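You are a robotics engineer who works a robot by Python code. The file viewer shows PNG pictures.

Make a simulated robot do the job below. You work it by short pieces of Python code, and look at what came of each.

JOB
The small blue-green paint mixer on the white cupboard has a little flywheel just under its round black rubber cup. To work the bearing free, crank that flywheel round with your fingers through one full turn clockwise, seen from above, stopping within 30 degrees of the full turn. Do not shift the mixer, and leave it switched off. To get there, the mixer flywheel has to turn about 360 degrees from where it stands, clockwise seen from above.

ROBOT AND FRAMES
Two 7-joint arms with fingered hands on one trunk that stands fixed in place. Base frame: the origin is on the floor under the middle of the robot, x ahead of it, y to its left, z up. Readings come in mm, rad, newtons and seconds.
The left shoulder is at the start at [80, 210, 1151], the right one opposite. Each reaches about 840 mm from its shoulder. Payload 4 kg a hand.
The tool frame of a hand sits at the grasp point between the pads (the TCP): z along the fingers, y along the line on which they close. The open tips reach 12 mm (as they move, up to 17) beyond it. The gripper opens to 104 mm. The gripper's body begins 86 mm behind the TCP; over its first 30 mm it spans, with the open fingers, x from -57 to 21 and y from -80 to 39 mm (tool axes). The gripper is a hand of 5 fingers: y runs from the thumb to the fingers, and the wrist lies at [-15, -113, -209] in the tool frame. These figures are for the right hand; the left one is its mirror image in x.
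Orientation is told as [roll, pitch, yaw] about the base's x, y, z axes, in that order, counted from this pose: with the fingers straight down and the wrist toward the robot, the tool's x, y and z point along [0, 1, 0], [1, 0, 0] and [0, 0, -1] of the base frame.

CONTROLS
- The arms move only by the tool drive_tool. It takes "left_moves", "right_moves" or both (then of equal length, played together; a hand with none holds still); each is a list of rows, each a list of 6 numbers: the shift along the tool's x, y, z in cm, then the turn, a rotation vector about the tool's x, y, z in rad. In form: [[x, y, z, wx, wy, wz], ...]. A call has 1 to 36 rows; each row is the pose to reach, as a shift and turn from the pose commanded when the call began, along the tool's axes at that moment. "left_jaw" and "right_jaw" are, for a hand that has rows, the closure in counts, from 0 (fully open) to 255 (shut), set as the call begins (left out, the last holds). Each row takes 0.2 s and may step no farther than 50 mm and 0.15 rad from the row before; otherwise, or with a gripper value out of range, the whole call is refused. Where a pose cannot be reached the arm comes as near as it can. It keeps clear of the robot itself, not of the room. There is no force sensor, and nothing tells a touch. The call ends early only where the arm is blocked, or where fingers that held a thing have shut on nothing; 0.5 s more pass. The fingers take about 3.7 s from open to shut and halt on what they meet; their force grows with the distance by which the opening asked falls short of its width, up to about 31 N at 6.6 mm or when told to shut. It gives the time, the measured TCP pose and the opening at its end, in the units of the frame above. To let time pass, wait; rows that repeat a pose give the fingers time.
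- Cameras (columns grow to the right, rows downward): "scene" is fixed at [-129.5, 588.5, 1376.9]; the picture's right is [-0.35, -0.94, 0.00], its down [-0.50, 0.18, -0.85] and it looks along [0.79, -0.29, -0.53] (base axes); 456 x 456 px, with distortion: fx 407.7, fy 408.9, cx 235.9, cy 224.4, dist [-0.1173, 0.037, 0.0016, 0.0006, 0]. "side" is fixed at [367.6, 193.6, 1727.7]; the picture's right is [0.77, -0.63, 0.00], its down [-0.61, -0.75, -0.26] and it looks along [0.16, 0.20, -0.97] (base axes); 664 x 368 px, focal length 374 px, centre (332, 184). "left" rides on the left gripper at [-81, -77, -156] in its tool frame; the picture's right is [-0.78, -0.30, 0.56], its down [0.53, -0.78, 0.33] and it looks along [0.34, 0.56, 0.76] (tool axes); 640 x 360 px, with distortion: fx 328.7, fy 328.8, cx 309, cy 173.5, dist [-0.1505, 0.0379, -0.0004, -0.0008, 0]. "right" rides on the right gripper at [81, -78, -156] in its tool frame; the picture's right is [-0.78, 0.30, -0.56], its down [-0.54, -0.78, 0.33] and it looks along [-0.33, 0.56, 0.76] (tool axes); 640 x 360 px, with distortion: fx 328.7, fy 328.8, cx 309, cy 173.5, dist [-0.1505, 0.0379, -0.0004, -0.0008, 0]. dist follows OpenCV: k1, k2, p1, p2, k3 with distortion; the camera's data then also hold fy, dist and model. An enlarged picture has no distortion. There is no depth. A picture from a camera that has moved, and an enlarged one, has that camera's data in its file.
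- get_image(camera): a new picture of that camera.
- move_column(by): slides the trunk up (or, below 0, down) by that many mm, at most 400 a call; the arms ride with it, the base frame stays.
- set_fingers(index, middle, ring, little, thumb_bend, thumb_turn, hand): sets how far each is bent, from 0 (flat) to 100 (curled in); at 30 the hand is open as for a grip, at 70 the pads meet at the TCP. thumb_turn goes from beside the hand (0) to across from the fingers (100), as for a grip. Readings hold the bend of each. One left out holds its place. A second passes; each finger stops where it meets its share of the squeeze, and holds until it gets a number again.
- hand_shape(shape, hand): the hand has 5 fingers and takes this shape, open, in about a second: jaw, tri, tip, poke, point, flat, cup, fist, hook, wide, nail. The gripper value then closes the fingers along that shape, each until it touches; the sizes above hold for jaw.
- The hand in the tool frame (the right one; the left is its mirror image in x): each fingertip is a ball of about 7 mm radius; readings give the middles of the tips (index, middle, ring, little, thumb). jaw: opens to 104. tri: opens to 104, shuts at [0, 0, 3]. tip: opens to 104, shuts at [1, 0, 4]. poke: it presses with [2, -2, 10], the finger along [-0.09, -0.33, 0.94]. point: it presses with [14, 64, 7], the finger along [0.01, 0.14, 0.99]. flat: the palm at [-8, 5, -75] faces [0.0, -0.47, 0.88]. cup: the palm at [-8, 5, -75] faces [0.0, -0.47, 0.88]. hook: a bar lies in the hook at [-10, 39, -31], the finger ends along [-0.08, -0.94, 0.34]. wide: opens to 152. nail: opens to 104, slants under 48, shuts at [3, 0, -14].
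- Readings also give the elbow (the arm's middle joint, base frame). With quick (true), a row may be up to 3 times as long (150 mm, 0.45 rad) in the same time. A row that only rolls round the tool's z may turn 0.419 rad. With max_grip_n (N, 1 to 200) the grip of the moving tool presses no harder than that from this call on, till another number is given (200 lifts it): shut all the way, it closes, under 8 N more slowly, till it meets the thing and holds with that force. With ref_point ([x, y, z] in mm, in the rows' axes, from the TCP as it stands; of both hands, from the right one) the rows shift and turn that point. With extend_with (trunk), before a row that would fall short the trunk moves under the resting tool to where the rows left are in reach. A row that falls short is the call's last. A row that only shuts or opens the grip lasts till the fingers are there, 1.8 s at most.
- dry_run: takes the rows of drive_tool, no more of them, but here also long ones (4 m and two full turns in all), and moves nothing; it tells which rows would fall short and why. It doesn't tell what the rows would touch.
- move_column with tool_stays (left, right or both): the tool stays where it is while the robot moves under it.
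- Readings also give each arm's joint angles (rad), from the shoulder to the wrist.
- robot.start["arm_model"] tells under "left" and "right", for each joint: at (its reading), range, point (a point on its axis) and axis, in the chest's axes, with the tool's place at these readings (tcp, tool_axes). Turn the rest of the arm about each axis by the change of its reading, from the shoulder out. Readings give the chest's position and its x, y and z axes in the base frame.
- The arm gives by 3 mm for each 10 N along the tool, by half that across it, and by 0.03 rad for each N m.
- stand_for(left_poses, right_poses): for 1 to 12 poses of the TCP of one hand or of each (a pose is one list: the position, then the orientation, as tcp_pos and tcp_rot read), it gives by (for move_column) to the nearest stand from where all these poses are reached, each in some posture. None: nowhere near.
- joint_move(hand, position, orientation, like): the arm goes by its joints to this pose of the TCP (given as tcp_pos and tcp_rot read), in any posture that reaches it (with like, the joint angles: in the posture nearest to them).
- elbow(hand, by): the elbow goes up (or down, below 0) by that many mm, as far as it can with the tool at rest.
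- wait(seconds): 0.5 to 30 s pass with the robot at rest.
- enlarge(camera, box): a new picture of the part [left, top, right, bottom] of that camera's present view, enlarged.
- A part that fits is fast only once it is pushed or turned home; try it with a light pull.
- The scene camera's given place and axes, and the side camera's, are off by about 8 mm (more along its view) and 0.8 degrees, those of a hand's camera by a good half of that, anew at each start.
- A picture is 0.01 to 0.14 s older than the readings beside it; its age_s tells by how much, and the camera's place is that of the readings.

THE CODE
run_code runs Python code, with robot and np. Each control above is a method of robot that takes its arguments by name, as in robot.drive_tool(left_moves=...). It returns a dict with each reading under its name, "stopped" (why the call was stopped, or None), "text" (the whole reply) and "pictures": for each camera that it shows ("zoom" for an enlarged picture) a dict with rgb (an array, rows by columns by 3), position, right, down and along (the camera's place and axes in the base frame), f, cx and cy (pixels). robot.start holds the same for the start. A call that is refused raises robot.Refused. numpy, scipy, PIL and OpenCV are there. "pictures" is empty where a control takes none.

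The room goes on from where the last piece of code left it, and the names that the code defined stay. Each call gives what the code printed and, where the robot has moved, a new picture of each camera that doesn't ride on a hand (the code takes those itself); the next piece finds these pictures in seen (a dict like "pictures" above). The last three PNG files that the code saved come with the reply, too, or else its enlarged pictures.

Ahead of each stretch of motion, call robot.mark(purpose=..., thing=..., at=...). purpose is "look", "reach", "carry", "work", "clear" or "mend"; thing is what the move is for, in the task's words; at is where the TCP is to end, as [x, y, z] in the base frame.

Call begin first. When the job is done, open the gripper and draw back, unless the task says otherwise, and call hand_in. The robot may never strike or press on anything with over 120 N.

Request:
begin()

```text
The code runs in /workdir/runs/start0.
time: 0.0
left_tcp_pos: [282.8, 423.2, 965.3]
left_tcp_rot: [-0.003, 0.002, 0.0]
left_finger_gap: 103.9
left_shape: jaw
left_bend: [30.0, 30.0, 30.0, 30.0, 30.0, 97.0]
left_fingertips: [[-6.4, 58.2, 2.7], [10.7, 59.4, 4.0], [27.8, 60.1, 0.0], [43.0, 57.3, -18.5], [1.0, -59.1, 1.3]]
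left_joint angles: [1.731, 0.691, -0.609, 2.171, 1.138, -2.012, -0.264]
left_elbow: [40.0, 386.6, 912.0]
right_tcp_pos: [453.0, 22.5, 1048.0]
right_tcp_rot: [-0.001, 0.001, 0.0]
right_finger_gap: 103.5
right_shape: jaw
right_bend: [30.0, 30.0, 30.0, 30.0, 30.0, 97.0]
right_fingertips: [[5.4, 58.3, 3.5], [-11.0, 59.4, 3.4], [-27.9, 59.0, -0.5], [-43.7, 57.7, -18.8], [-0.5, -58.7, 1.6]]
right_joint angles: [-0.993, 1.045, 0.37, 1.754, -0.819, -2.012, 0.065]
right_elbow: [213.1, 4.3, 986.4]
trunk travel left (down, up): [-526.0, 314.0]
chest position: [1.5, 1.3, 1151.4]
chest axes: [[1.0, 0.0004, -0.0016], [-0.0004, 1.0, -0.0017], [0.0016, 0.0017, 1.0]]
at 0 s; pictures: scene, side
```

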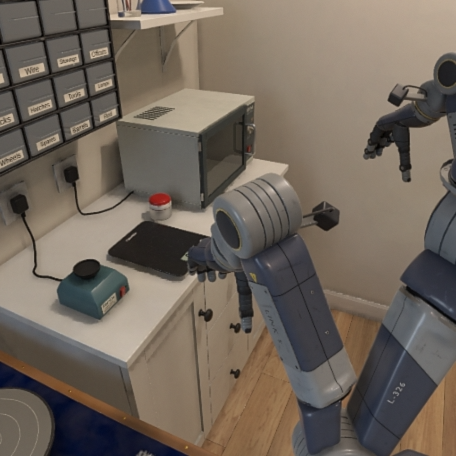

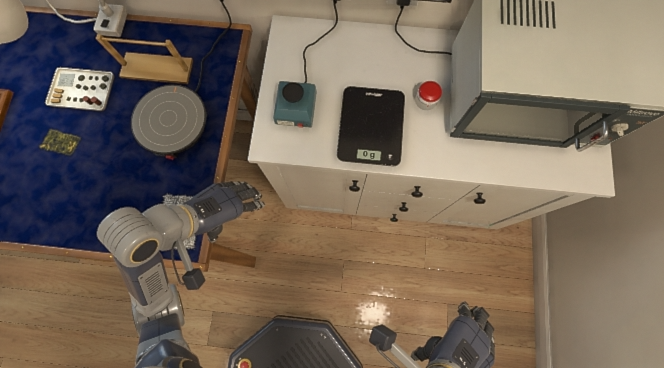

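```python
from PIL import Image
def save(p,name):
    Image.fromarray(p['rgb'] if isinstance(p,dict) else p).save(name)
z1=robot.enlarge(camera='scene',box=[50,245,135,330]); 
z2=robot.enlarge(camera='side',box=[262,68,328,134]); 
print(z1['text']); print(z2['text'])
za=z1['pictures']['zoom']; zb=z2['pictures']['zoom']
for z in (za,zb): print({k:(v if k!='rgb' else v.shape) for k,v in z.items()})
save(za,'a.png');save(zb,'b.png')
l=robot.get_image(camera='left'); print(l['pictures'].keys()); save(l['pictures']['left'],'c.png')
print({k:(v if k!='rgb' else v.shape) for k,v in l['pictures']['left'].items()})
print(robot.start['arm_model'])
print(robot.start.keys())
```

```text
5.06 times; it has an f, cx and cy of its own
5.58 times; it has an f, cx and cy of its own
{'position': array([-129.5,  588.5, 1376.9]), 'right': array([-0.3479, -0.9375,  0.    ]), 'down': array([-0.4971,  0.1845, -0.8478]), 'along': array([ 0.7949, -0.2949, -0.5303]), 'f': 2062.3, 'cx': 970.4, 'cy': -98.5, 'age_s': 0.048, 'rgb': (456, 456, 3)}
{'position': array([ 367.6,  193.6, 1727.7]), 'right': array([ 0.774 , -0.6331,  0.    ]), 'down': array([-0.6113, -0.7474, -0.2603]), 'along': array([ 0.1648,  0.2015, -0.9655]), 'f': 2088.0, 'cx': 538.3, 'cy': 646.8, 'age_s': 0.085, 'rgb': (368, 664, 3)}
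dict_keys(['left'])
{'position': array([ 205.2,  341.4, 1121.3]), 'right': array([-0.297 , -0.7775, -0.5543]), 'down': array([-0.7776,  0.5338, -0.3321]), 'along': array([ 0.5541,  0.3324, -0.7632]), 'f': 328.7, 'cx': 309.0, 'cy': 173.5, 'fy': 328.8, 'dist': array([-0.1505,  0.0379, -0.0004, -0.0008,  0.    ]), 'model': 'radial', 'age_s': 0.02, 'rgb': (360, 640, 3)}
{'left': {'at': [1.73206, 0.69045, -0.60929, 2.17189, 1.13778, -2.01184, -0.26337], 'range': [[-1.8675, 1.8675], [-1.15192, 2.16421], [-2.56563, 2.56563], [0.03491, 2.56563], [-2.86234, 2.86234], [-2.00713, 2.00713], [-3.00197, 3.00197]], 'point': [[78.1, 207.9, 70.6], [78.2, 208.1, 0.6], [69.1, 264.7, -68.7], [38.6, 382.7, -240.9], [77.1, 386.7, -150.8], [166.6, 434.3, 26.2], [208.8, 434.5, -29.6]], 'axis': [[-0.0016, -0.0017, 1.0], [0.987, 0.1607, 0.0018], [0.1011, -0.6299, 0.7701], [0.8809, -0.3031, -0.3636], [-0.4385, -0.2335, -0.8678], [0.208, -0.9658, 0.1548], [-0.6035, -0.0022, 0.7974]], 'slides': [False, False, False, False, False, False, False], 'tcp': [280.5, 419.9, -182.8], 'tool_axes': [[-0.0004, 1.0, 0.0024], [1.0, 0.0004, 0.0021], [0.0021, 0.0024, -1.0]]}, 'right': {'at': [-0.99274, 1.04475, 0.37053, 1.75458, -0.81856, -2.01202, 0.06423], 'range': [[-1.8675, 1.8675], [-1.15192, 2.16421], [-2.56563, 2.56563], [0.03491, 2.56563], [-2.86234, 2.86234], [-2.00713, 2.00713], [-3.00197, 3.00197]], 'point': [[78.1, -212.1, 69.9], [78.2, -211.9, -0.1], [120.8, -146.7, -45.1], [209.0, 1.7, -166.3], [242.0, -7.8, -74.5], [336.2, 3.8, 106.1], [378.5, 3.9, 50.3]], 'axis': [[0.0016, 0.0017, -1.0], [0.8375, -0.5464, 0.0004], [0.4734, 0.7251, -0.5001], [0.6818, -0.6611, -0.3132], [0.4618, 0.0569, 0.8852], [0.0516, -0.998, 0.0373], [0.6035, 0.0014, -0.7974]], 'slides': [False, False, False, False, False, False,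 False], 'tcp': [450.1, 19.2, -102.9], 'tool_axes': [[-0.0003, 1.0, 0.0015], [1.0, 0.0003, 0.0021], [0.0021, 0.0015, -1.0]]}}
dict_keys(['stopped', 'text', 'time', 'left_tcp_pos', 'left_tcp_rot', 'left_finger_gap', 'left_shape', 'left_bend', 'left_fingertips', 'left_joint angles', 'left_elbow', 'right_tcp_pos', 'right_tcp_rot', 'right_finger_gap', 'right_shape', 'right_bend', 'right_fingertips', 'right_joint angles', 'right_elbow', 'trunk travel left (down, up)', 'chest position', 'chest axes', 'pictures', 'arm_model'])
at 0 s; pictures: a.png, b.png, c.png
```

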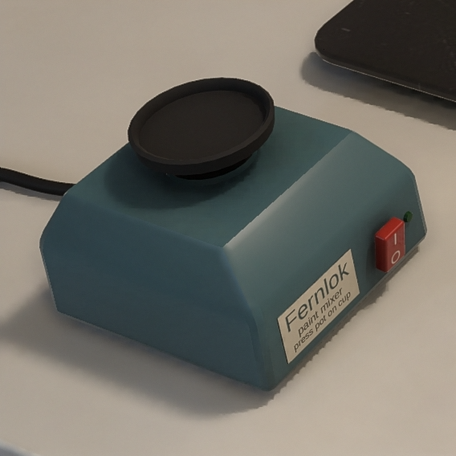

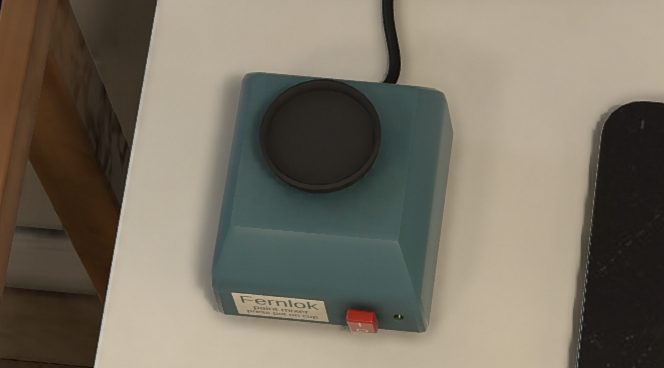

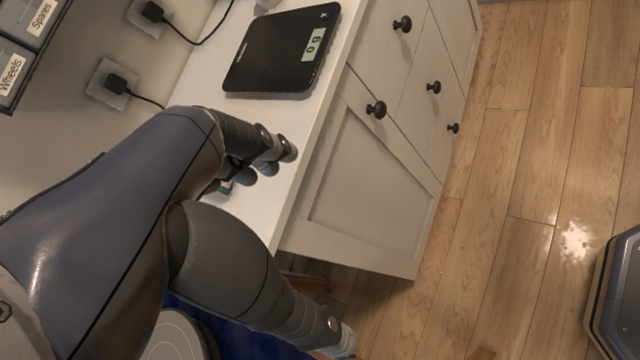

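```python
import cv2
def zoom(cam,box,n=1):
    ims=[]
    for i in range(n):
        z=robot.enlarge(camera=cam,box=box)['pictures']['zoom']; ims.append(z['rgb'].astype(float))
    z=dict(z); z['avg']=np.mean(ims,0); return z
def bright(im,g=0.5,s=1.0):
    im=np.clip((np.asarray(im,float)/255*s),0,1)**g*255
    return im.astype(np.uint8)
def up(im,k=2): return cv2.resize(im,None,fx=k,fy=k,interpolation=cv2.INTER_CUBIC)
zc=zoom('scene',[66,250,108,292],8)
save(up(bright(zc['avg'],0.6,2.0)),'a.png')
zd=zoom('side',[270,74,320,112],8)
save(up(bright(zd['avg'],0.6,2.0)),'b.png')
r=robot.get_image(camera='right')['pictures']['right']; save(r,'c.png')
for z in (zc,zd,r): print({k:(v if k not in('rgb','avg') else v.shape) for k,v in z.items()})
```

```text
{'position': array([-129.5,  588.5, 1376.9]), 'right': array([-0.3479, -0.9375,  0.    ]), 'down': array([-0.4971,  0.1845, -0.8478]), 'along': array([ 0.7949, -0.2949, -0.5303]), 'f': 4187.1, 'cx': 1786.2, 'cy': -258.0, 'age_s': 0.048, 'rgb': (456, 456, 3), 'avg': (456, 456, 3)}
{'position': array([ 367.6,  193.6, 1727.7]), 'right': array([ 0.774 , -0.6331,  0.    ]), 'down': array([-0.6113, -0.7474, -0.2603]), 'along': array([ 0.1648,  0.2015, -0.9655]), 'f': 3626.6, 'cx': 690.3, 'cy': 1065.3, 'age_s': 0.085, 'rgb': (368, 664, 3), 'avg': (368, 664, 3)}
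{'position': array([ 375.6,  104. , 1202.9]), 'right': array([ 0.2988, -0.7745,  0.5576]), 'down': array([-0.7759, -0.5374, -0.3306]), 'along': array([ 0.5557, -0.3338, -0.7614]), 'f': 328.7, 'cx': 309.0, 'cy': 173.5, 'fy': 328.8, 'dist': array([-0.1505,  0.0379, -0.0004, -0.0008,  0.    ]), 'model': 'radial', 'age_s': 0.031, 'rgb': (360, 640, 3)}
at 0 s; pictures: a.png, b.png, c.png
```

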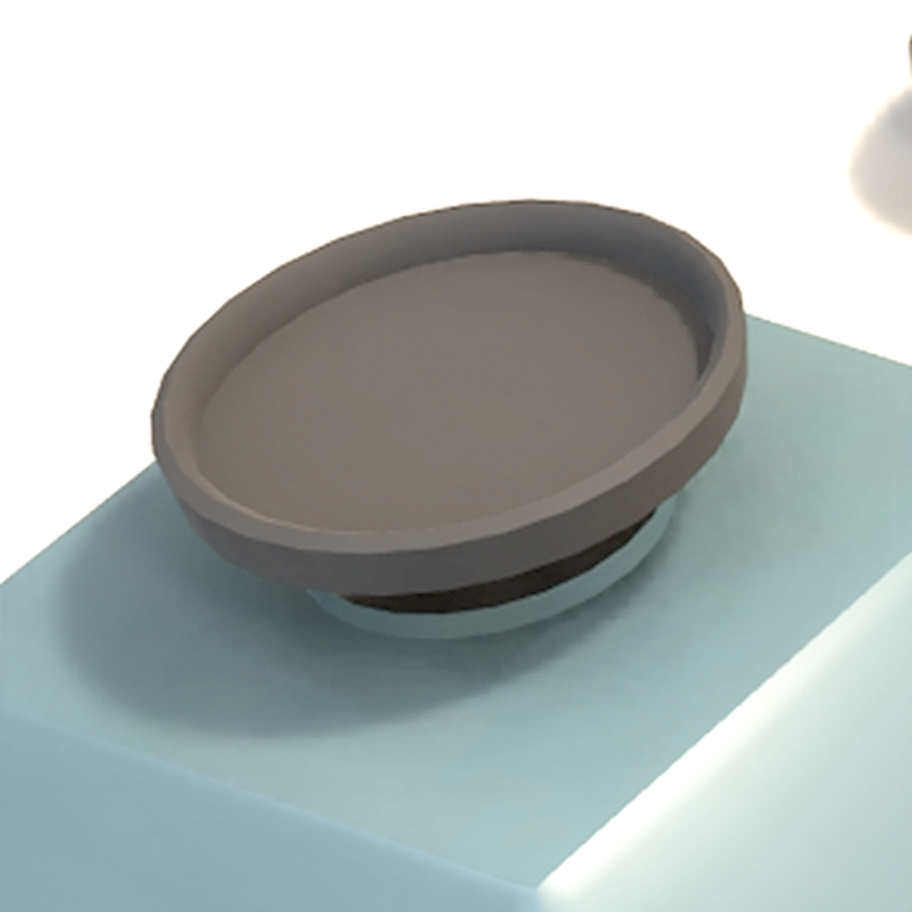

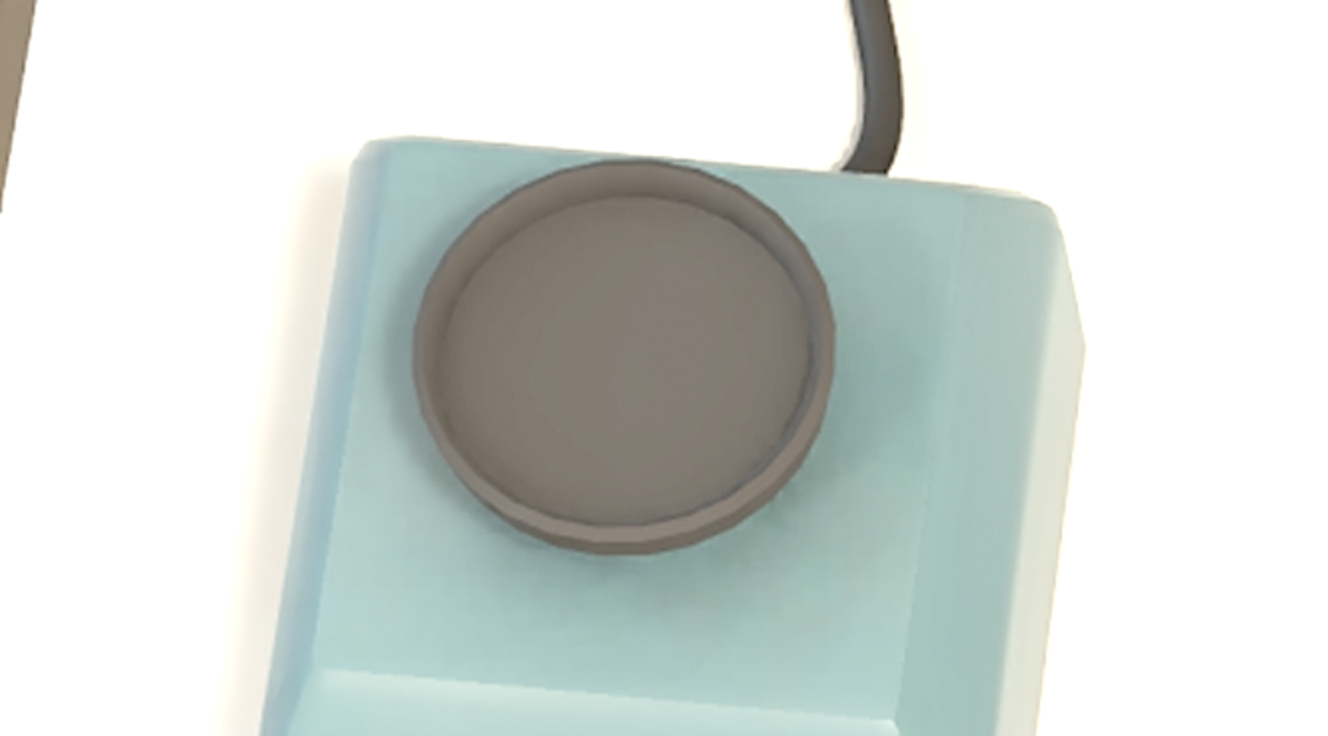

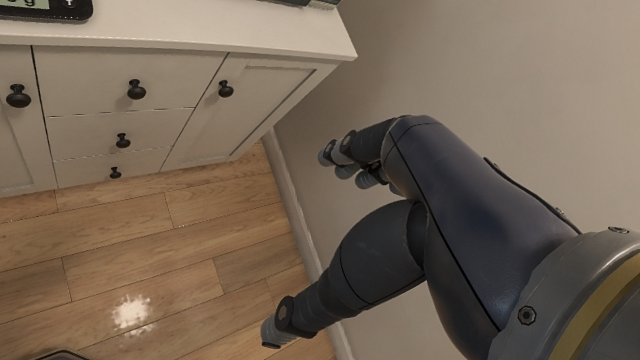

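```python
def ray(p,u,v):
    if 'dist' in p and p.get('dist') is not None:
        K=np.array([[p['f'],0,p['cx']],[0,p.get('fy',p['f']),p['cy']],[0,0,1]])
        x,y=cv2.undistortPoints(np.array([[[u,v]]],float),K,np.array(p['dist'],float))[0,0]
    else:
        x,y=(u-p['cx'])/p['f'],(v-p['cy'])/p['f']
    d=p['right']*x+p['down']*y+p['along']; return np.array(p['position'],float),d/np.linalg.norm(d)
def tri(*obs):
    A=np.zeros((3,3));b=np.zeros(3);rs=[]
    for p,u,v in obs:
        o,d=ray(p,u,v);M=np.eye(3)-np.outer(d,d);A+=M;b+=M@o;rs.append((o,M))
    X=np.linalg.solve(A,b);return X,[np.linalg.norm(M@(X-o)) for o,M in rs]
def onz(p,u,v,z):
    o,d=ray(p,u,v);return o+d*(z-o[2])/d[2]
def proj(p,X):
    X=np.atleast_2d(X)-p['position'];c=np.stack([X@p['right'],X@p['down'],X@p['along']],1)
    if 'dist' in p and p.get('dist') is not None:
        K=np.array([[p['f'],0,p['cx']],[0,p.get('fy',p['f']),p['cy']],[0,0,1]])
        return cv2.projectPoints(c,np.zeros(3),np.zeros(3),K,np.array(p['dist'],float))[0][:,0]
    return np.stack([c[:,0]/c[:,2]*p['f']+p['cx'],c[:,1]/c[:,2]*p['f']+p['cy']],1)
np.set_printoptions(precision=2,suppress=True)
print('cup',tri((zc,448/2,376/2),(zd,624/2,350/2)))
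print('top FL',tri((zc,538/2,886/2),(zd,317/2,668/2)))
print('top FR',tri((za,352,132),(zb,399,241)))
print('led',tri((za,408,216),(zb,399,316)))
print('label TL',tri((za,277,317),(zb,231,292)))
print('label TR',tri((za,353,249),(zb,324,301)))
print('label BR',tri((za,358,292),(zb,328,322)))
print('label BL',tri((za,288,364),(zb,238,314)))
S=robot.start['pictures']
print('cupboard corner',tri((S['scene'],128,363),(S['side'],248,159)))
for z in (S['scene'],S['side']): print({k:(v if k not in('rgb','avg') else v.shape) for k,v in z.items()})
```

```text
cup (array([599.2 , 642.74, 851.3 ]), [np.float64(10.003469369663106), np.float64(10.003469369662971)])
top FL (array([542.93, 641.35, 830.45]), [np.float64(9.78560197040978), np.float64(9.785601970409676)])
top FR (array([599.63, 585.85, 829.82]), [np.float64(10.215559014770001), np.float64(10.215559014769834)])
led (array([584.64, 570.37, 791.42]), [np.float64(9.862617966110632), np.float64(9.862617966110832)])
label TL (array([526.76, 626.98, 803.09]), [np.float64(9.774918715955316), np.float64(9.774918715955538)])
label TR (array([558.8 , 594.86, 802.03]), [np.float64(9.410741026522368), np.float64(9.410741026522444)])
label BR (array([558.63, 595.63, 778.42]), [np.float64(10.320263616409052), np.float64(10.320263616409054)])
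label BL (array([526.66, 627.01, 777.79]), [np.float64(9.858906810305895), np.float64(9.85890681030552)])
cupboard corner (array([402.53, 600.27, 761.34]), [np.float64(5.723713063260379), np.float64(5.723713063260212)])
{'position': array([-129.5,  588.5, 1376.9]), 'right': array([-0.35, -0.94,  0.  ]), 'down': array([-0.5 ,  0.18, -0.85]), 'along': array([ 0.79, -0.29, -0.53]), 'f': 407.7, 'cx': 235.9, 'cy': 224.4, 'fy': 408.9, 'dist': array([-0.12,  0.04,  0.  ,  0.  ,  0.  ]), 'model': 'radial', 'age_s': 0.048, 'rgb': (456, 456, 3)}
{'position': array([ 367.6,  193.6, 1727.7]), 'right': array([ 0.77, -0.63,  0.  ]), 'down': array([-0.61, -0.75, -0.26]), 'along': array([ 0.16,  0.2 , -0.97]), 'f': 374.5, 'cx': 332.0, 'cy': 184.0, 'age_s': 0.085, 'rgb': (368, 664, 3)}
at 0 s; pictures: none, as the robot has not moved
```

```python
Z={}
Z['sc_scale']=zoom('scene',[100,180,200,280])
Z['si_scale']=zoom('side',[300,75,470,169])
Z['l0_scale']=zoom('left',[190,0,390,112])
for k,n in zip(['sc_scale','si_scale','l0_scale'],'abc'):
    save(up(bright(Z[k]['avg'],0.8,1.1)),n+'.png'); print(k,{a:b for a,b in Z[k].items() if a in('f','cx','cy')})
```

```text
sc_scale {'f': 1822.9, 'cx': 616.7, 'cy': 203.0}
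si_scale {'f': 1462.7, 'cx': 125.0, 'cy': 426.2}
l0_scale {'f': 959.8, 'cx': 379.9, 'cy': 538.8}
at 0 s; pictures: a.png, b.png, c.png
```

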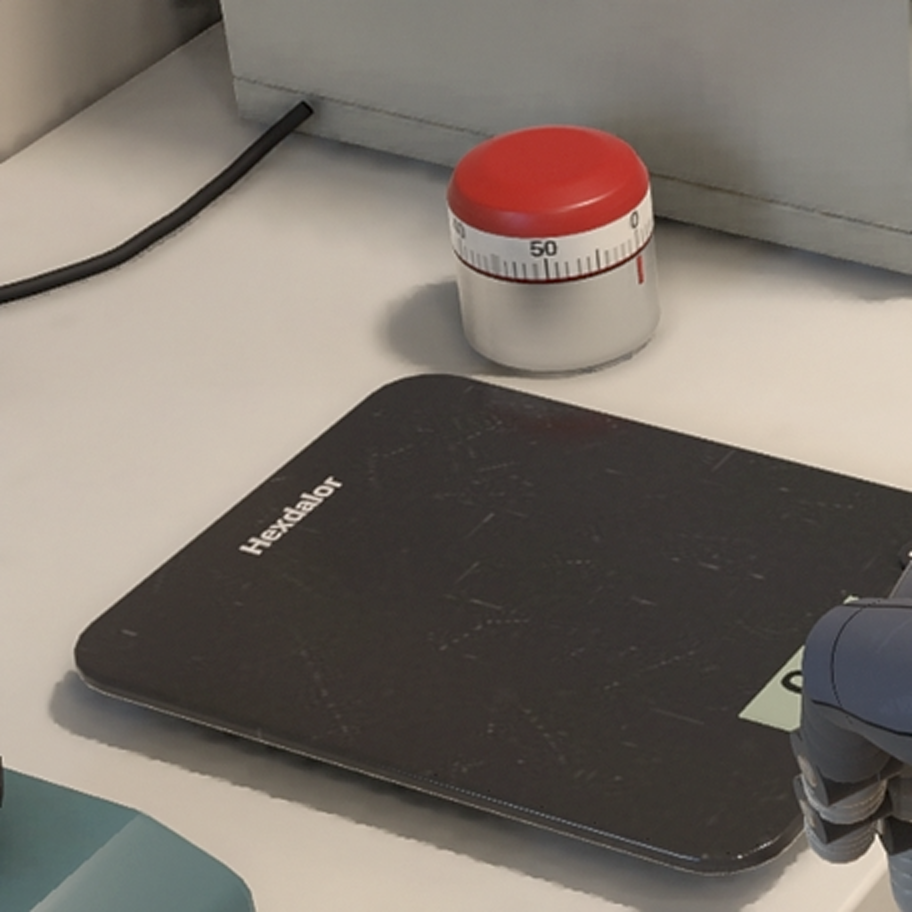

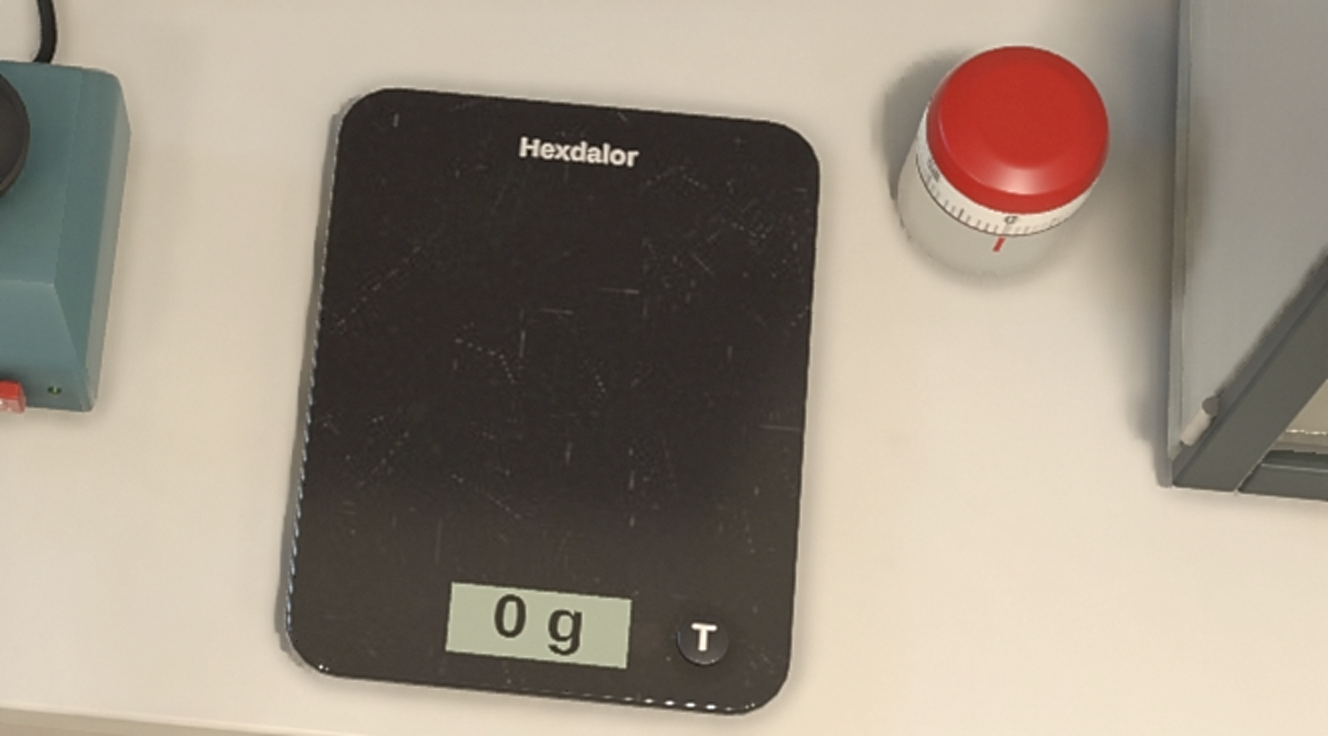

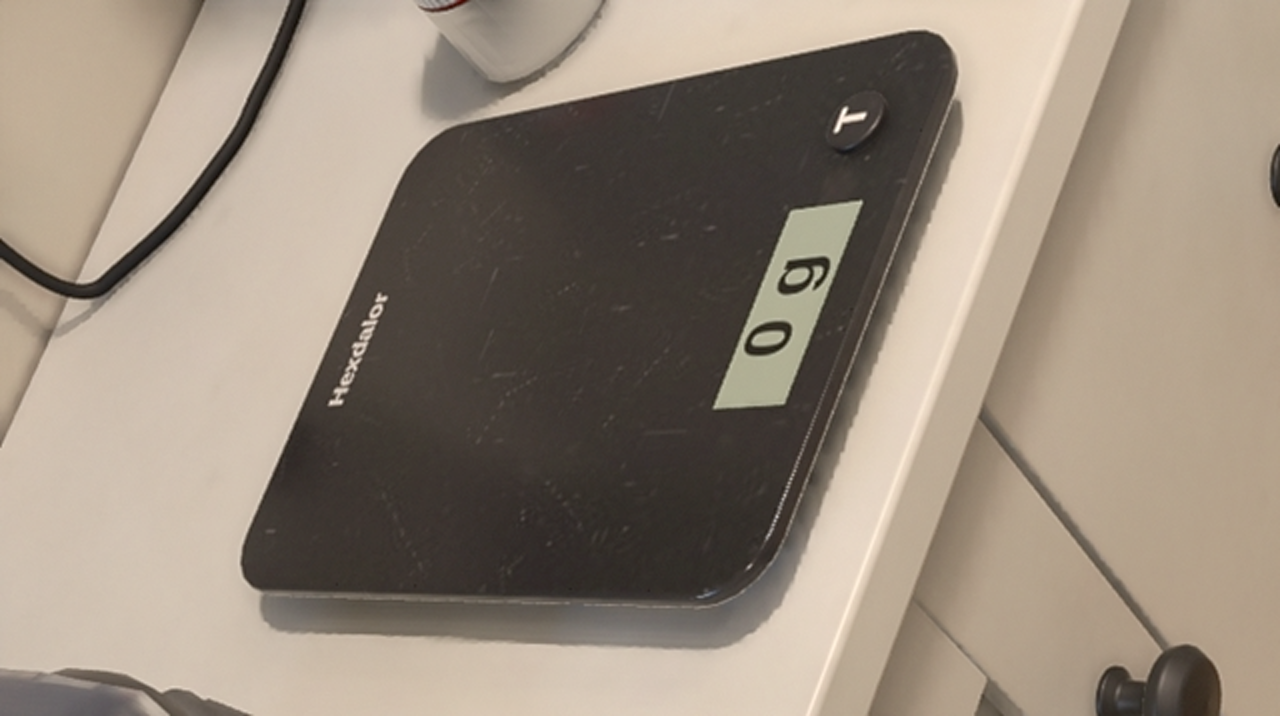

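```python
Z['sc_k']=zoom('scene',[115,265,255,405])
Z['si_k']=zoom('side',[235,120,500,267])
Z['l0_k']=zoom('left',[280,0,540,146])
for k,n in zip(['sc_k','si_k','l0_k'],'abc'):
    save(up(bright(Z[k]['avg'],0.8,1.1)),n+'.png')
```

```text
at 0 s; pictures: a.png, b.png, c.png
```

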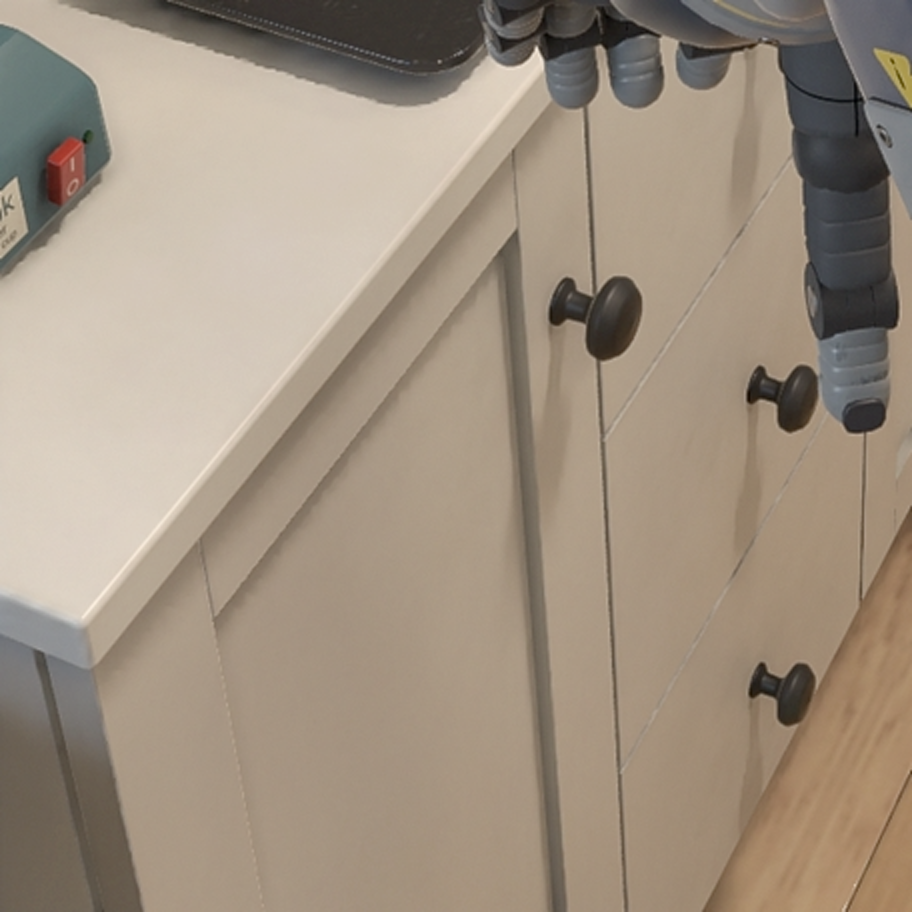

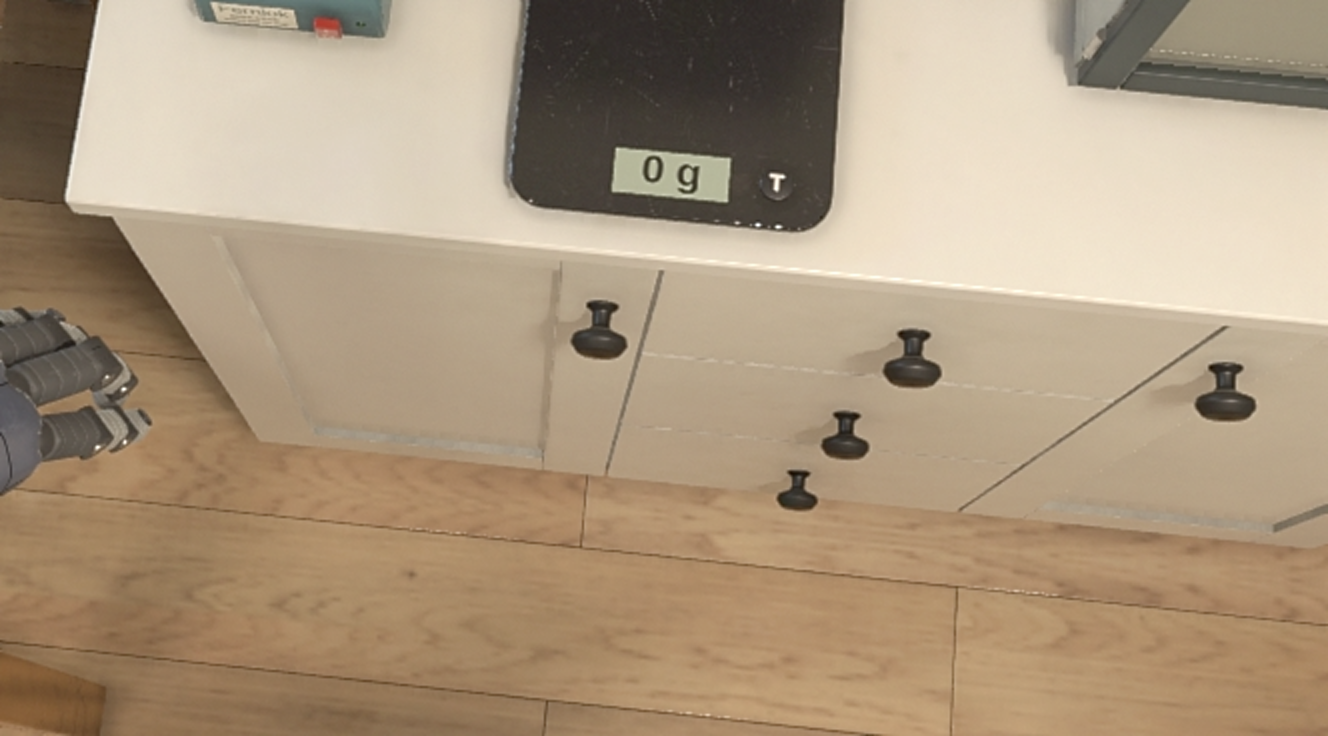

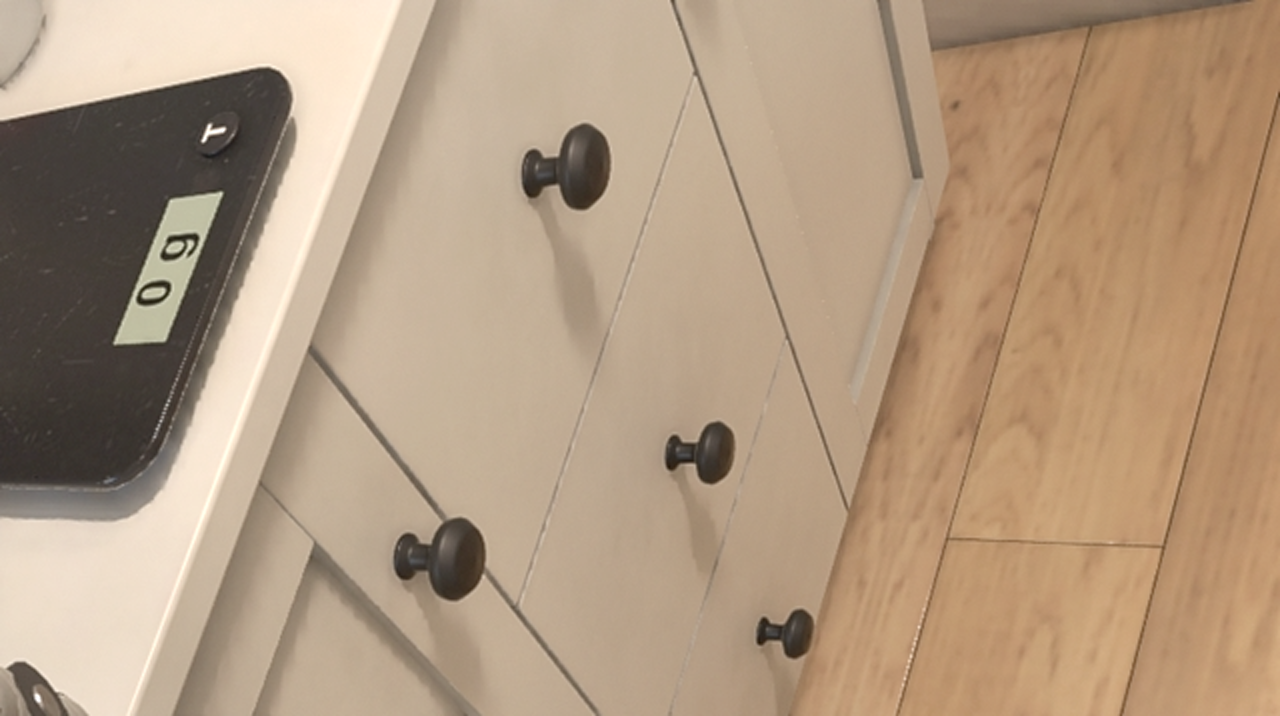

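```python
Z['r0_k']=zoom('right',[0,0,370,208])
Z['sc_lf']=zoom('scene',[175,235,280,340])
Z['sc_rf']=zoom('scene',[350,110,430,190])
for k,n in zip(['r0_k','sc_lf','sc_rf'],'abc'):
    save(up(bright(Z[k]['avg'],0.8,1.1)),n+'.png')
```

```text
at 0 s; pictures: a.png, b.png, c.png
```

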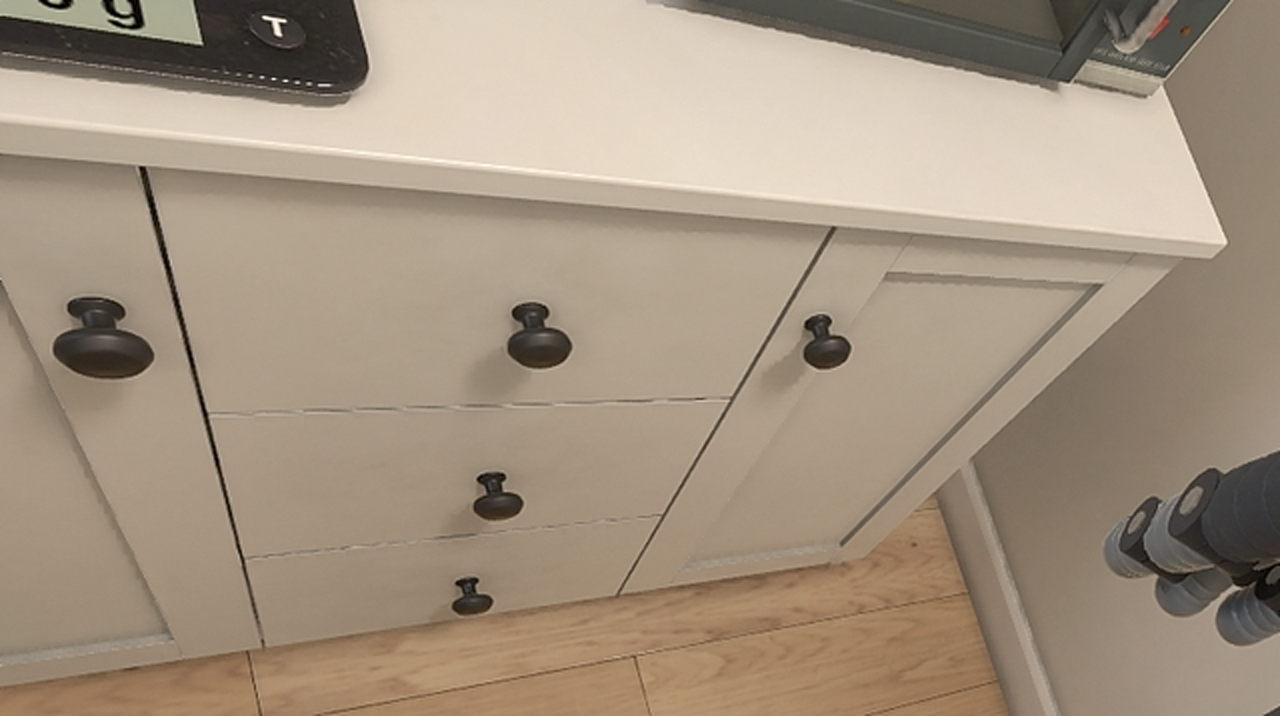

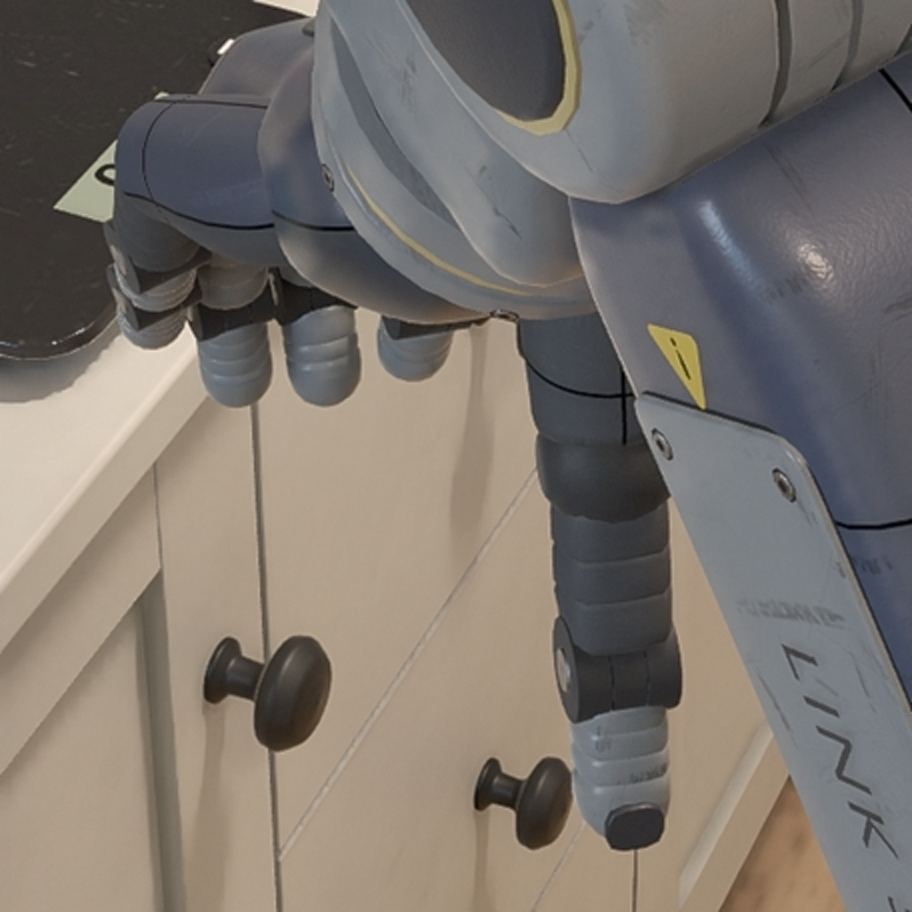

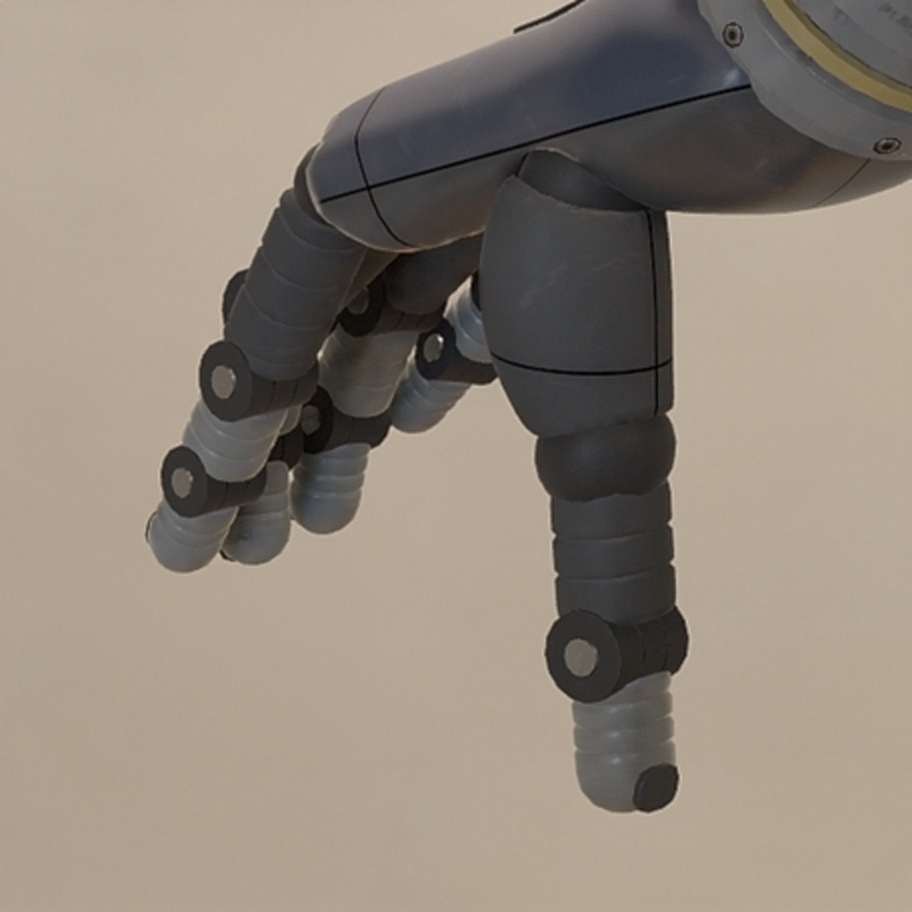

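```python
from scipy.spatial.transform import Rotation as Rot
from scipy.optimize import least_squares
R0=np.array([[0,1,0],[1,0,0],[0,0,-1.]]).T
def Rtool(rpy): return Rot.from_euler('xyz',rpy).as_matrix()@R0
def rpy_of(R): return Rot.from_matrix(R@R0.T).as_euler('xyz')
def pose(r,h='left'): return np.array(r[h+'_tcp_pos'],float),Rtool(r[h+'_tcp_rot'])
def tips(r,h='left'):
    p,R=pose(r,h); return p+np.array(r[h+'_fingertips'])@R.T
Z['za']=za;Z['zb']=zb;Z['zc']=zc;Z['zd']=zd
camof={'za':'scene','zc':'scene','zb':'side','zd':'side'}
def cam_of(k): return camof.get(k) or {'sc':'scene','si':'side'}.get(k[:2]) or {'l':'left','r':'right'}[k[0]]
OBS=[] # (pic, name, u, v, sigma px)
def add(k,d,s=2,sig=1.0):
    for n,(u,v) in d.items(): OBS.append((k,n,(u+0.5)/s-0.5,(v+0.5)/s-0.5,sig))
add('za',dict(FR=(352,132),led=(408,216),TL=(277,317),TR=(353,249),BR=(358,292),BL=(288,364)),1,1.2)
add('zb',dict(FR=(399,241),led=(399,316),TL=(231,292),TR=(324,301),BR=(328,322),BL=(238,314)),1,1.2)
add('zc',dict(FL=(538,886)),2,3); add('zd',dict(FL=(317,668)),2,3)
add('sc_scale',dict(H=(253,548),dTL=(739,715),dTR=(851,595),red=(641,283),scr=(129,633)))
add('si_scale',dict(H=(529,148),dTL=(453,582),dTR=(631,599),dBL=(446,650),dBR=(626,668),T=(704,627),red=(997,250),scr=(396,120)))
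add('l0_scale',dict(H=(339,396),dTL=(714,409),dTR=(790,209),dBL=(784,405),dBR=(863,200),T=(841,120),scr=(272,531)))
add('sc_k',dict(k1=(613,318),k3=(798,398),k4=(795,694),cc=(84,624),j1=(604,440),j2=(621,772)),2,1.3)
add('si_k',dict(k1=(599,343),k2=(912,372),k3=(845,446),k4=(797,498),k5=(1225,405),cc=(66,201)),2,1.0)
add('l0_k',dict(k1=(457,558),k2=(584,166),k3=(715,452),k4=(798,633),j1=(518,606),j3=(695,75),j4=(786,340)),2,1.0)
add('r0_k',dict(k1=(103,352),k2=(539,346),k3=(498,505),k4=(472,603),k5=(827,351),j1=(209,414),j2=(244,559),j3=(731,399),j4=(661,515),dBR=(203,45),T=(275,19)),2,1.0)
KN={}
tl=tips(robot.start,'left');tr=tips(robot.start,'right')
KN.update(l0i=tl[0],l0m=tl[1],l0r=tl[2],l0t=tl[4],r0i=tr[0],r0m=tr[1],r0r=tr[2],r0t=tr[4])
add('sc_lf',dict(l0i=(413,347),l0m=(324,370),l0r=(236,372),l0t=(623,800)),2,3)
add('sc_rf',dict(r0i=(184,537),r0m=(255,529),r0r=(326,500),r0t=(624,768)),2,3)
cams=['scene','side','left','right']
CORR={c:np.zeros(6) for c in cams}
def fix(p,c,corr=None):
    x=(corr or CORR)[c]
    M=np.stack([p['right'],p['down'],p['along']],1)
    M2=M@Rot.from_rotvec(x[3:]).as_matrix()
    q=dict(p);q['position']=p['position']+M@x[:3];q['right'],q['down'],q['along']=M2.T;return q
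def BA(verbose=True):
    global CORR,PT
    names=sorted({o[1] for o in OBS if o[1] not in KN})
    names=[n for n in names if sum(o[1]==n for o in OBS)>1]
    X0=[tri(*[(fix(Z[k],cam_of(k)),u,v) for k,m,u,v,s in OBS if m==n])[0] for n in names]
    ob=[o for o in OBS if o[1] in names or o[1] in KN]
    def un(x):
        return {c:x[6*i:6*i+6] for i,c in enumerate(cams)},dict(zip(names,x[24:].reshape(-1,3)),**KN)
    def res(x):
        co,P=un(x);r=[];F={k:fix(Z[k],cam_of(k),co) for k in {o[0] for o in ob}}
        for k,n,u,v,s in ob: r+=list((proj(F[k],P[n])[0]-[u,v])/s)
        for c in cams:
            f=1 if c in('scene','side') else 0.55
            r+=list(co[c]/np.array([6,6,10,.01,.01,.01])/f)
        return np.array(r)
    s=least_squares(res,np.r_[np.concatenate([CORR[c] for c in cams]),np.ravel(X0)],x_scale='jac',loss='soft_l1')
    CORR,PT=un(s.x)
    C=np.linalg.inv(s.jac.T@s.jac);sd=np.sqrt(np.diag(C))
    if verbose:
        for c in cams: print(c,CORR[c][:3],np.degrees(CORR[c][3:]))
        for i,n in enumerate(names): print(n,PT[n],sd[24+3*i:27+3*i])
        rr=s.fun[:2*len(ob)].reshape(-1,2); print('rms',np.sqrt((rr**2).mean()),[(o[0],o[1],q) for o,q in zip(ob,rr) if np.abs(q).max()>2])
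BA()
def F(k): return fix(Z[k],cam_of(k))
print('cup',tri((F('zc'),448/2,376/2),(F('zd'),624/2,350/2)))
```

```text
scene [ 6.78  3.44 -4.65] [-0.08  1.04  0.03]
side [-1.58 -1.71 -1.22] [-0.45 -0.73  0.01]
left [ 3.3  -0.98  5.73] [-0.05  0.17  0.05]
right [-0.26  0.44 -8.14] [ 0.14  0.05 -0.18]
BL [505.25 615.01 791.73] [4.77 2.22 4.65]
BR [536.58 584.08 792.1 ] [4.93 2.13 4.61]
FL [522.2  629.22 842.73] [4.78 2.2  4.17]
FR [577.61 574.31 841.79] [5.03 2.02 4.1 ]
H [749.28 528.91 796.6 ] [6.69 2.37 4.98]
T [678.31 355.94 799.69] [5.85 2.15 4.7 ]
TL [505.85 615.14 816.12] [4.69 2.14 4.37]
TR [537.01 583.28 814.94] [4.86 2.08 4.35]
cc [382.48 589.73 778.6 ] [4.08 1.92 4.88]
dBL [606.95 405.06 797.04] [5.31 1.96 4.75]
dBR [649.48 362.12 797.16] [5.62 2.09 4.72]
dTL [624.2  421.84 797.14] [5.39 1.9  4.6 ]
dTR [666.32 379.17 797.87] [5.76 2.03 4.65]
j1 [619.74 367.03 527.7 ] [6.44 2.63 8.27]
j2 [617.83 365.81 301.04] [ 7.43  3.28 12.32]
j3 [839.28 147.68 524.76] [9.54 4.2  9.44]
j4 [837.68 148.14 295.57] [11.07  4.82 14.5 ]
k1 [580.   372.16 638.49] [5.6  2.3  6.52]
k2 [710.67 240.53 644.04] [6.75 2.99 6.65]
k3 [709.62 239.84 416.73] [ 7.94  3.47 10.54]
k4 [708.8  239.47 189.99] [ 9.16  4.06 15.31]
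k5 [842.52 108.94 637.33] [8.78 4.2  9.22]
led [562.13 559.09 804.58] [5.03 2.03 4.46]
red [846.   394.62 802.41] [7.73 2.37 5.4 ]
scr [720.11 566.72 796.13] [6.43 2.46 4.93]
rms 0.27661479838140995 []
cup (array([577.67, 630.08, 862.87]), [np.float64(0.06566115435354268), np.float64(0.06566115435324216)])
at 0 s; pictures: none, as the robot has not moved
```

```python
def circfit(P):
    P=np.array(P)[:,:2];A=np.c_[2*P,np.ones(len(P))];s=np.linalg.lstsq(A,(P**2).sum(1),rcond=None)[0]
    x=least_squares(lambda x:np.linalg.norm(P-x[:2],axis=1)-x[2],[s[0],s[1],np.sqrt(s[2]+s[0]**2+s[1]**2)])
    return x.x,np.abs(x.fun).max()
def pts(k,L,z,s=2): 
    f=F(k);return [onz(f,(u+.5)/s-.5,(v+.5)/s-.5,z) for u,v in L]
rim_sc=[(153,415),(165,372),(198,326),(251,281),(320,243),(390,218),(460,203),(530,199),(600,205),(650,217),(696,240),(728,272),(744,312),(740,356),(712,406),(662,456),(590,497),(510,530),(430,548),(350,552),(280,545),(215,523),(172,490)]
rim_si=[(414,345),(425,295),(455,243),(510,193),(580,165),(640,159),(700,170),(765,205),(815,265),(834,330),(826,392),(790,460),(735,510),(655,540),(590,540),(520,518),(460,470),(425,410)]
for z in (861,863,865): print(z,circfit(pts('zc',rim_sc,z)),circfit(pts('zd',rim_si,z)))
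low=[(182,527),(222,562),(280,585),(350,594),(430,592),(510,574),(590,543),(660,502),(712,452),(740,402)]
for z in (855,857,859): print('low',z,circfit(pts('zc',low,z)))
colb=[(308,594),(330,616),(380,634),(440,639),(500,633),(560,613),(610,586),(650,556),(672,522),(677,497)]
print('collar',circfit(pts('zc',colb,842.3)))
fl=[(338,596),(370,608),(420,613),(470,609),(520,598),(570,577),(615,552),(645,524),(656,506)]
for z in (844,845,846,847): print('fly',z,circfit(pts('zc',fl,z)))
zc2=zoom('scene',[76,266,104,286]); Z['sc_c2']=zc2
save(up(bright(zc2['avg'],0.7,4.0)),'a.png')
ex=(PT['FR']-PT['FL']);print(np.linalg.norm(ex),(PT['FR']+PT['FL'])/2)
```

```text
861 (array([581.21, 630.06,  27.99]), np.float64(0.3891598581361073)) (array([578.31, 631.31,  27.85]), np.float64(0.3719458735640906))
863 (array([578.43, 629.88,  27.88]), np.float64(0.38764987013442465)) (array([577.82, 630.31,  27.78]), np.float64(0.3710891731156636))
865 (array([575.64, 629.7 ,  27.77]), np.float64(0.38613988217989004)) (array([577.33, 629.31,  27.72]), np.float64(0.37023247266816384))
low 855 (array([581.68, 630.51,  27.4 ]), np.float64(0.199470327865086))
low 857 (array([578.92, 630.33,  27.3 ]), np.float64(0.1987052641743361))
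low 859 (array([576.17, 630.16,  27.19]), np.float64(0.19794020045380023))
collar (array([580.69, 629.79,  18.23]), np.float64(0.2161837379675653))
fly 844 (array([582.98, 630.14,  18.21]), np.float64(0.19318316561593463))
fly 845 (array([581.62, 630.05,  18.18]), np.float64(0.19282034468711728))
fly 846 (array([580.27, 629.97,  18.15]), np.float64(0.19245752364514246))
fly 847 (array([578.92, 629.88,  18.11]), np.float64(0.192094702707152))
78.01665256503526 [549.9  601.76 842.26]
at 0 s; pictures: a.png
```

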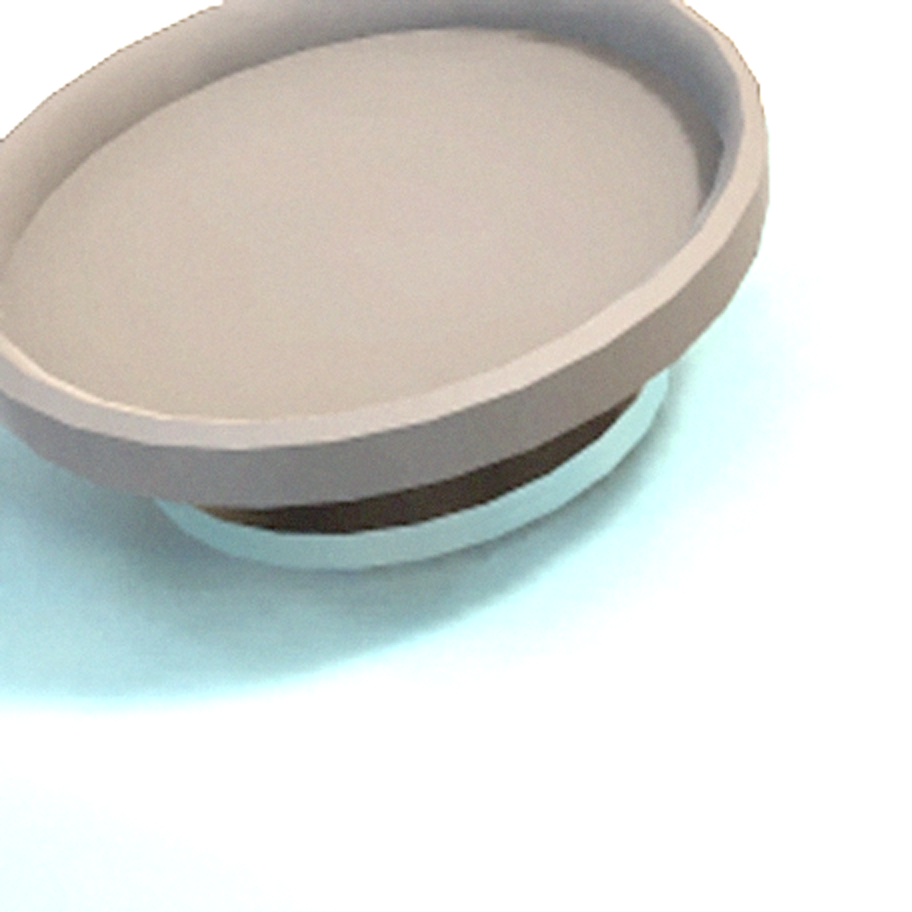

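```python
AX=np.array([578.5,630.0,849.5])
def Rside(head,tilt): return Rtool([np.radians(90-tilt),0,np.radians(head-90)])
CMD=[np.array(robot.start['left_tcp_pos'],float),Rtool([0,0,0])]
def rows_of(P,base=None):
    p0,Rb=base or CMD
    return [list(np.r_[Rb.T@(p-p0)/10,Rot.from_matrix(Rb.T@R).as_rotvec()]) for p,R in P]
def seg(a,b,n,ease=True):
    out=[];w=Rot.from_matrix(a[1].T@b[1]).as_rotvec()
    for i in range(1,n+1):
        t=i/n
        if ease: t=0.5*t+0.5*(t*t*(3-2*t))
        out.append((a[0]+(b[0]-a[0])*t,a[1]@Rot.from_rotvec(w*t).as_matrix()))
    return out
for h in (128,110,90):
    R=Rside(h,15);pre=(AX-R[:,2]*90+[0,0,10],R)
    P=[pre,(AX,R)]+[(AX,Rside(g,15)) for g in range(h-20,-21,-20)]
    print(h,pre[0],robot.dry_run(left_moves=rows_of(P))['text'])
print(robot.stand_for(left_poses=[list(AX)+list(rpy_of(Rside(g,15))) for g in (128,100,70,40,8)])['text'])
```

```text
128 [632.02 561.5  882.79] left hand would fall short: row 1, 2, 8, 9 (row 1: joint 4 at its end (1 is at the shoulder); short by 19.0 mm and 0.07 rad; no clear posture reaches the last pose from here; with extend_with the robot looks for a place from which the rows are in reach)
left fingertips at the last pose, as now bent (base frame): [[567.0, 572.0, 845.0], [572.0, 570.0, 861.0], [573.0, 569.0, 878.0], [559.0, 575.0, 898.0], [592.0, 686.0, 851.0]]
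110 [608.23 548.31 882.79] left hand would fall short: row 7, 8 (row 7: joint 4 at its end (1 is at the shoulder); short by 1.0 mm and 0.087 rad; no clear posture reaches the last pose from here; with extend_with the robot looks for a place from which the rows are in reach)
left fingertips at the last pose, as now bent (base frame): [[569.0, 572.0, 845.0], [575.0, 570.0, 861.0], [575.0, 569.0, 878.0], [561.0, 574.0, 898.0], [590.0, 687.0, 851.0]]
90 [578.5  543.07 882.79] left hand would fall short: row 6, 7 (row 6: joint 4 at its end (1 is at the shoulder); short by 1.0 mm and 0.087 rad; no clear posture reaches the last pose from here; with extend_with the robot looks for a place from which the rows are in reach)
left fingertips at the last pose, as now bent (base frame): [[569.0, 572.0, 845.0], [575.0, 570.0, 861.0], [575.0, 569.0, 878.0], [561.0, 574.0, 898.0], [590.0, 687.0, 851.0]]
by: None
at 0 s; pictures: scene, side
```

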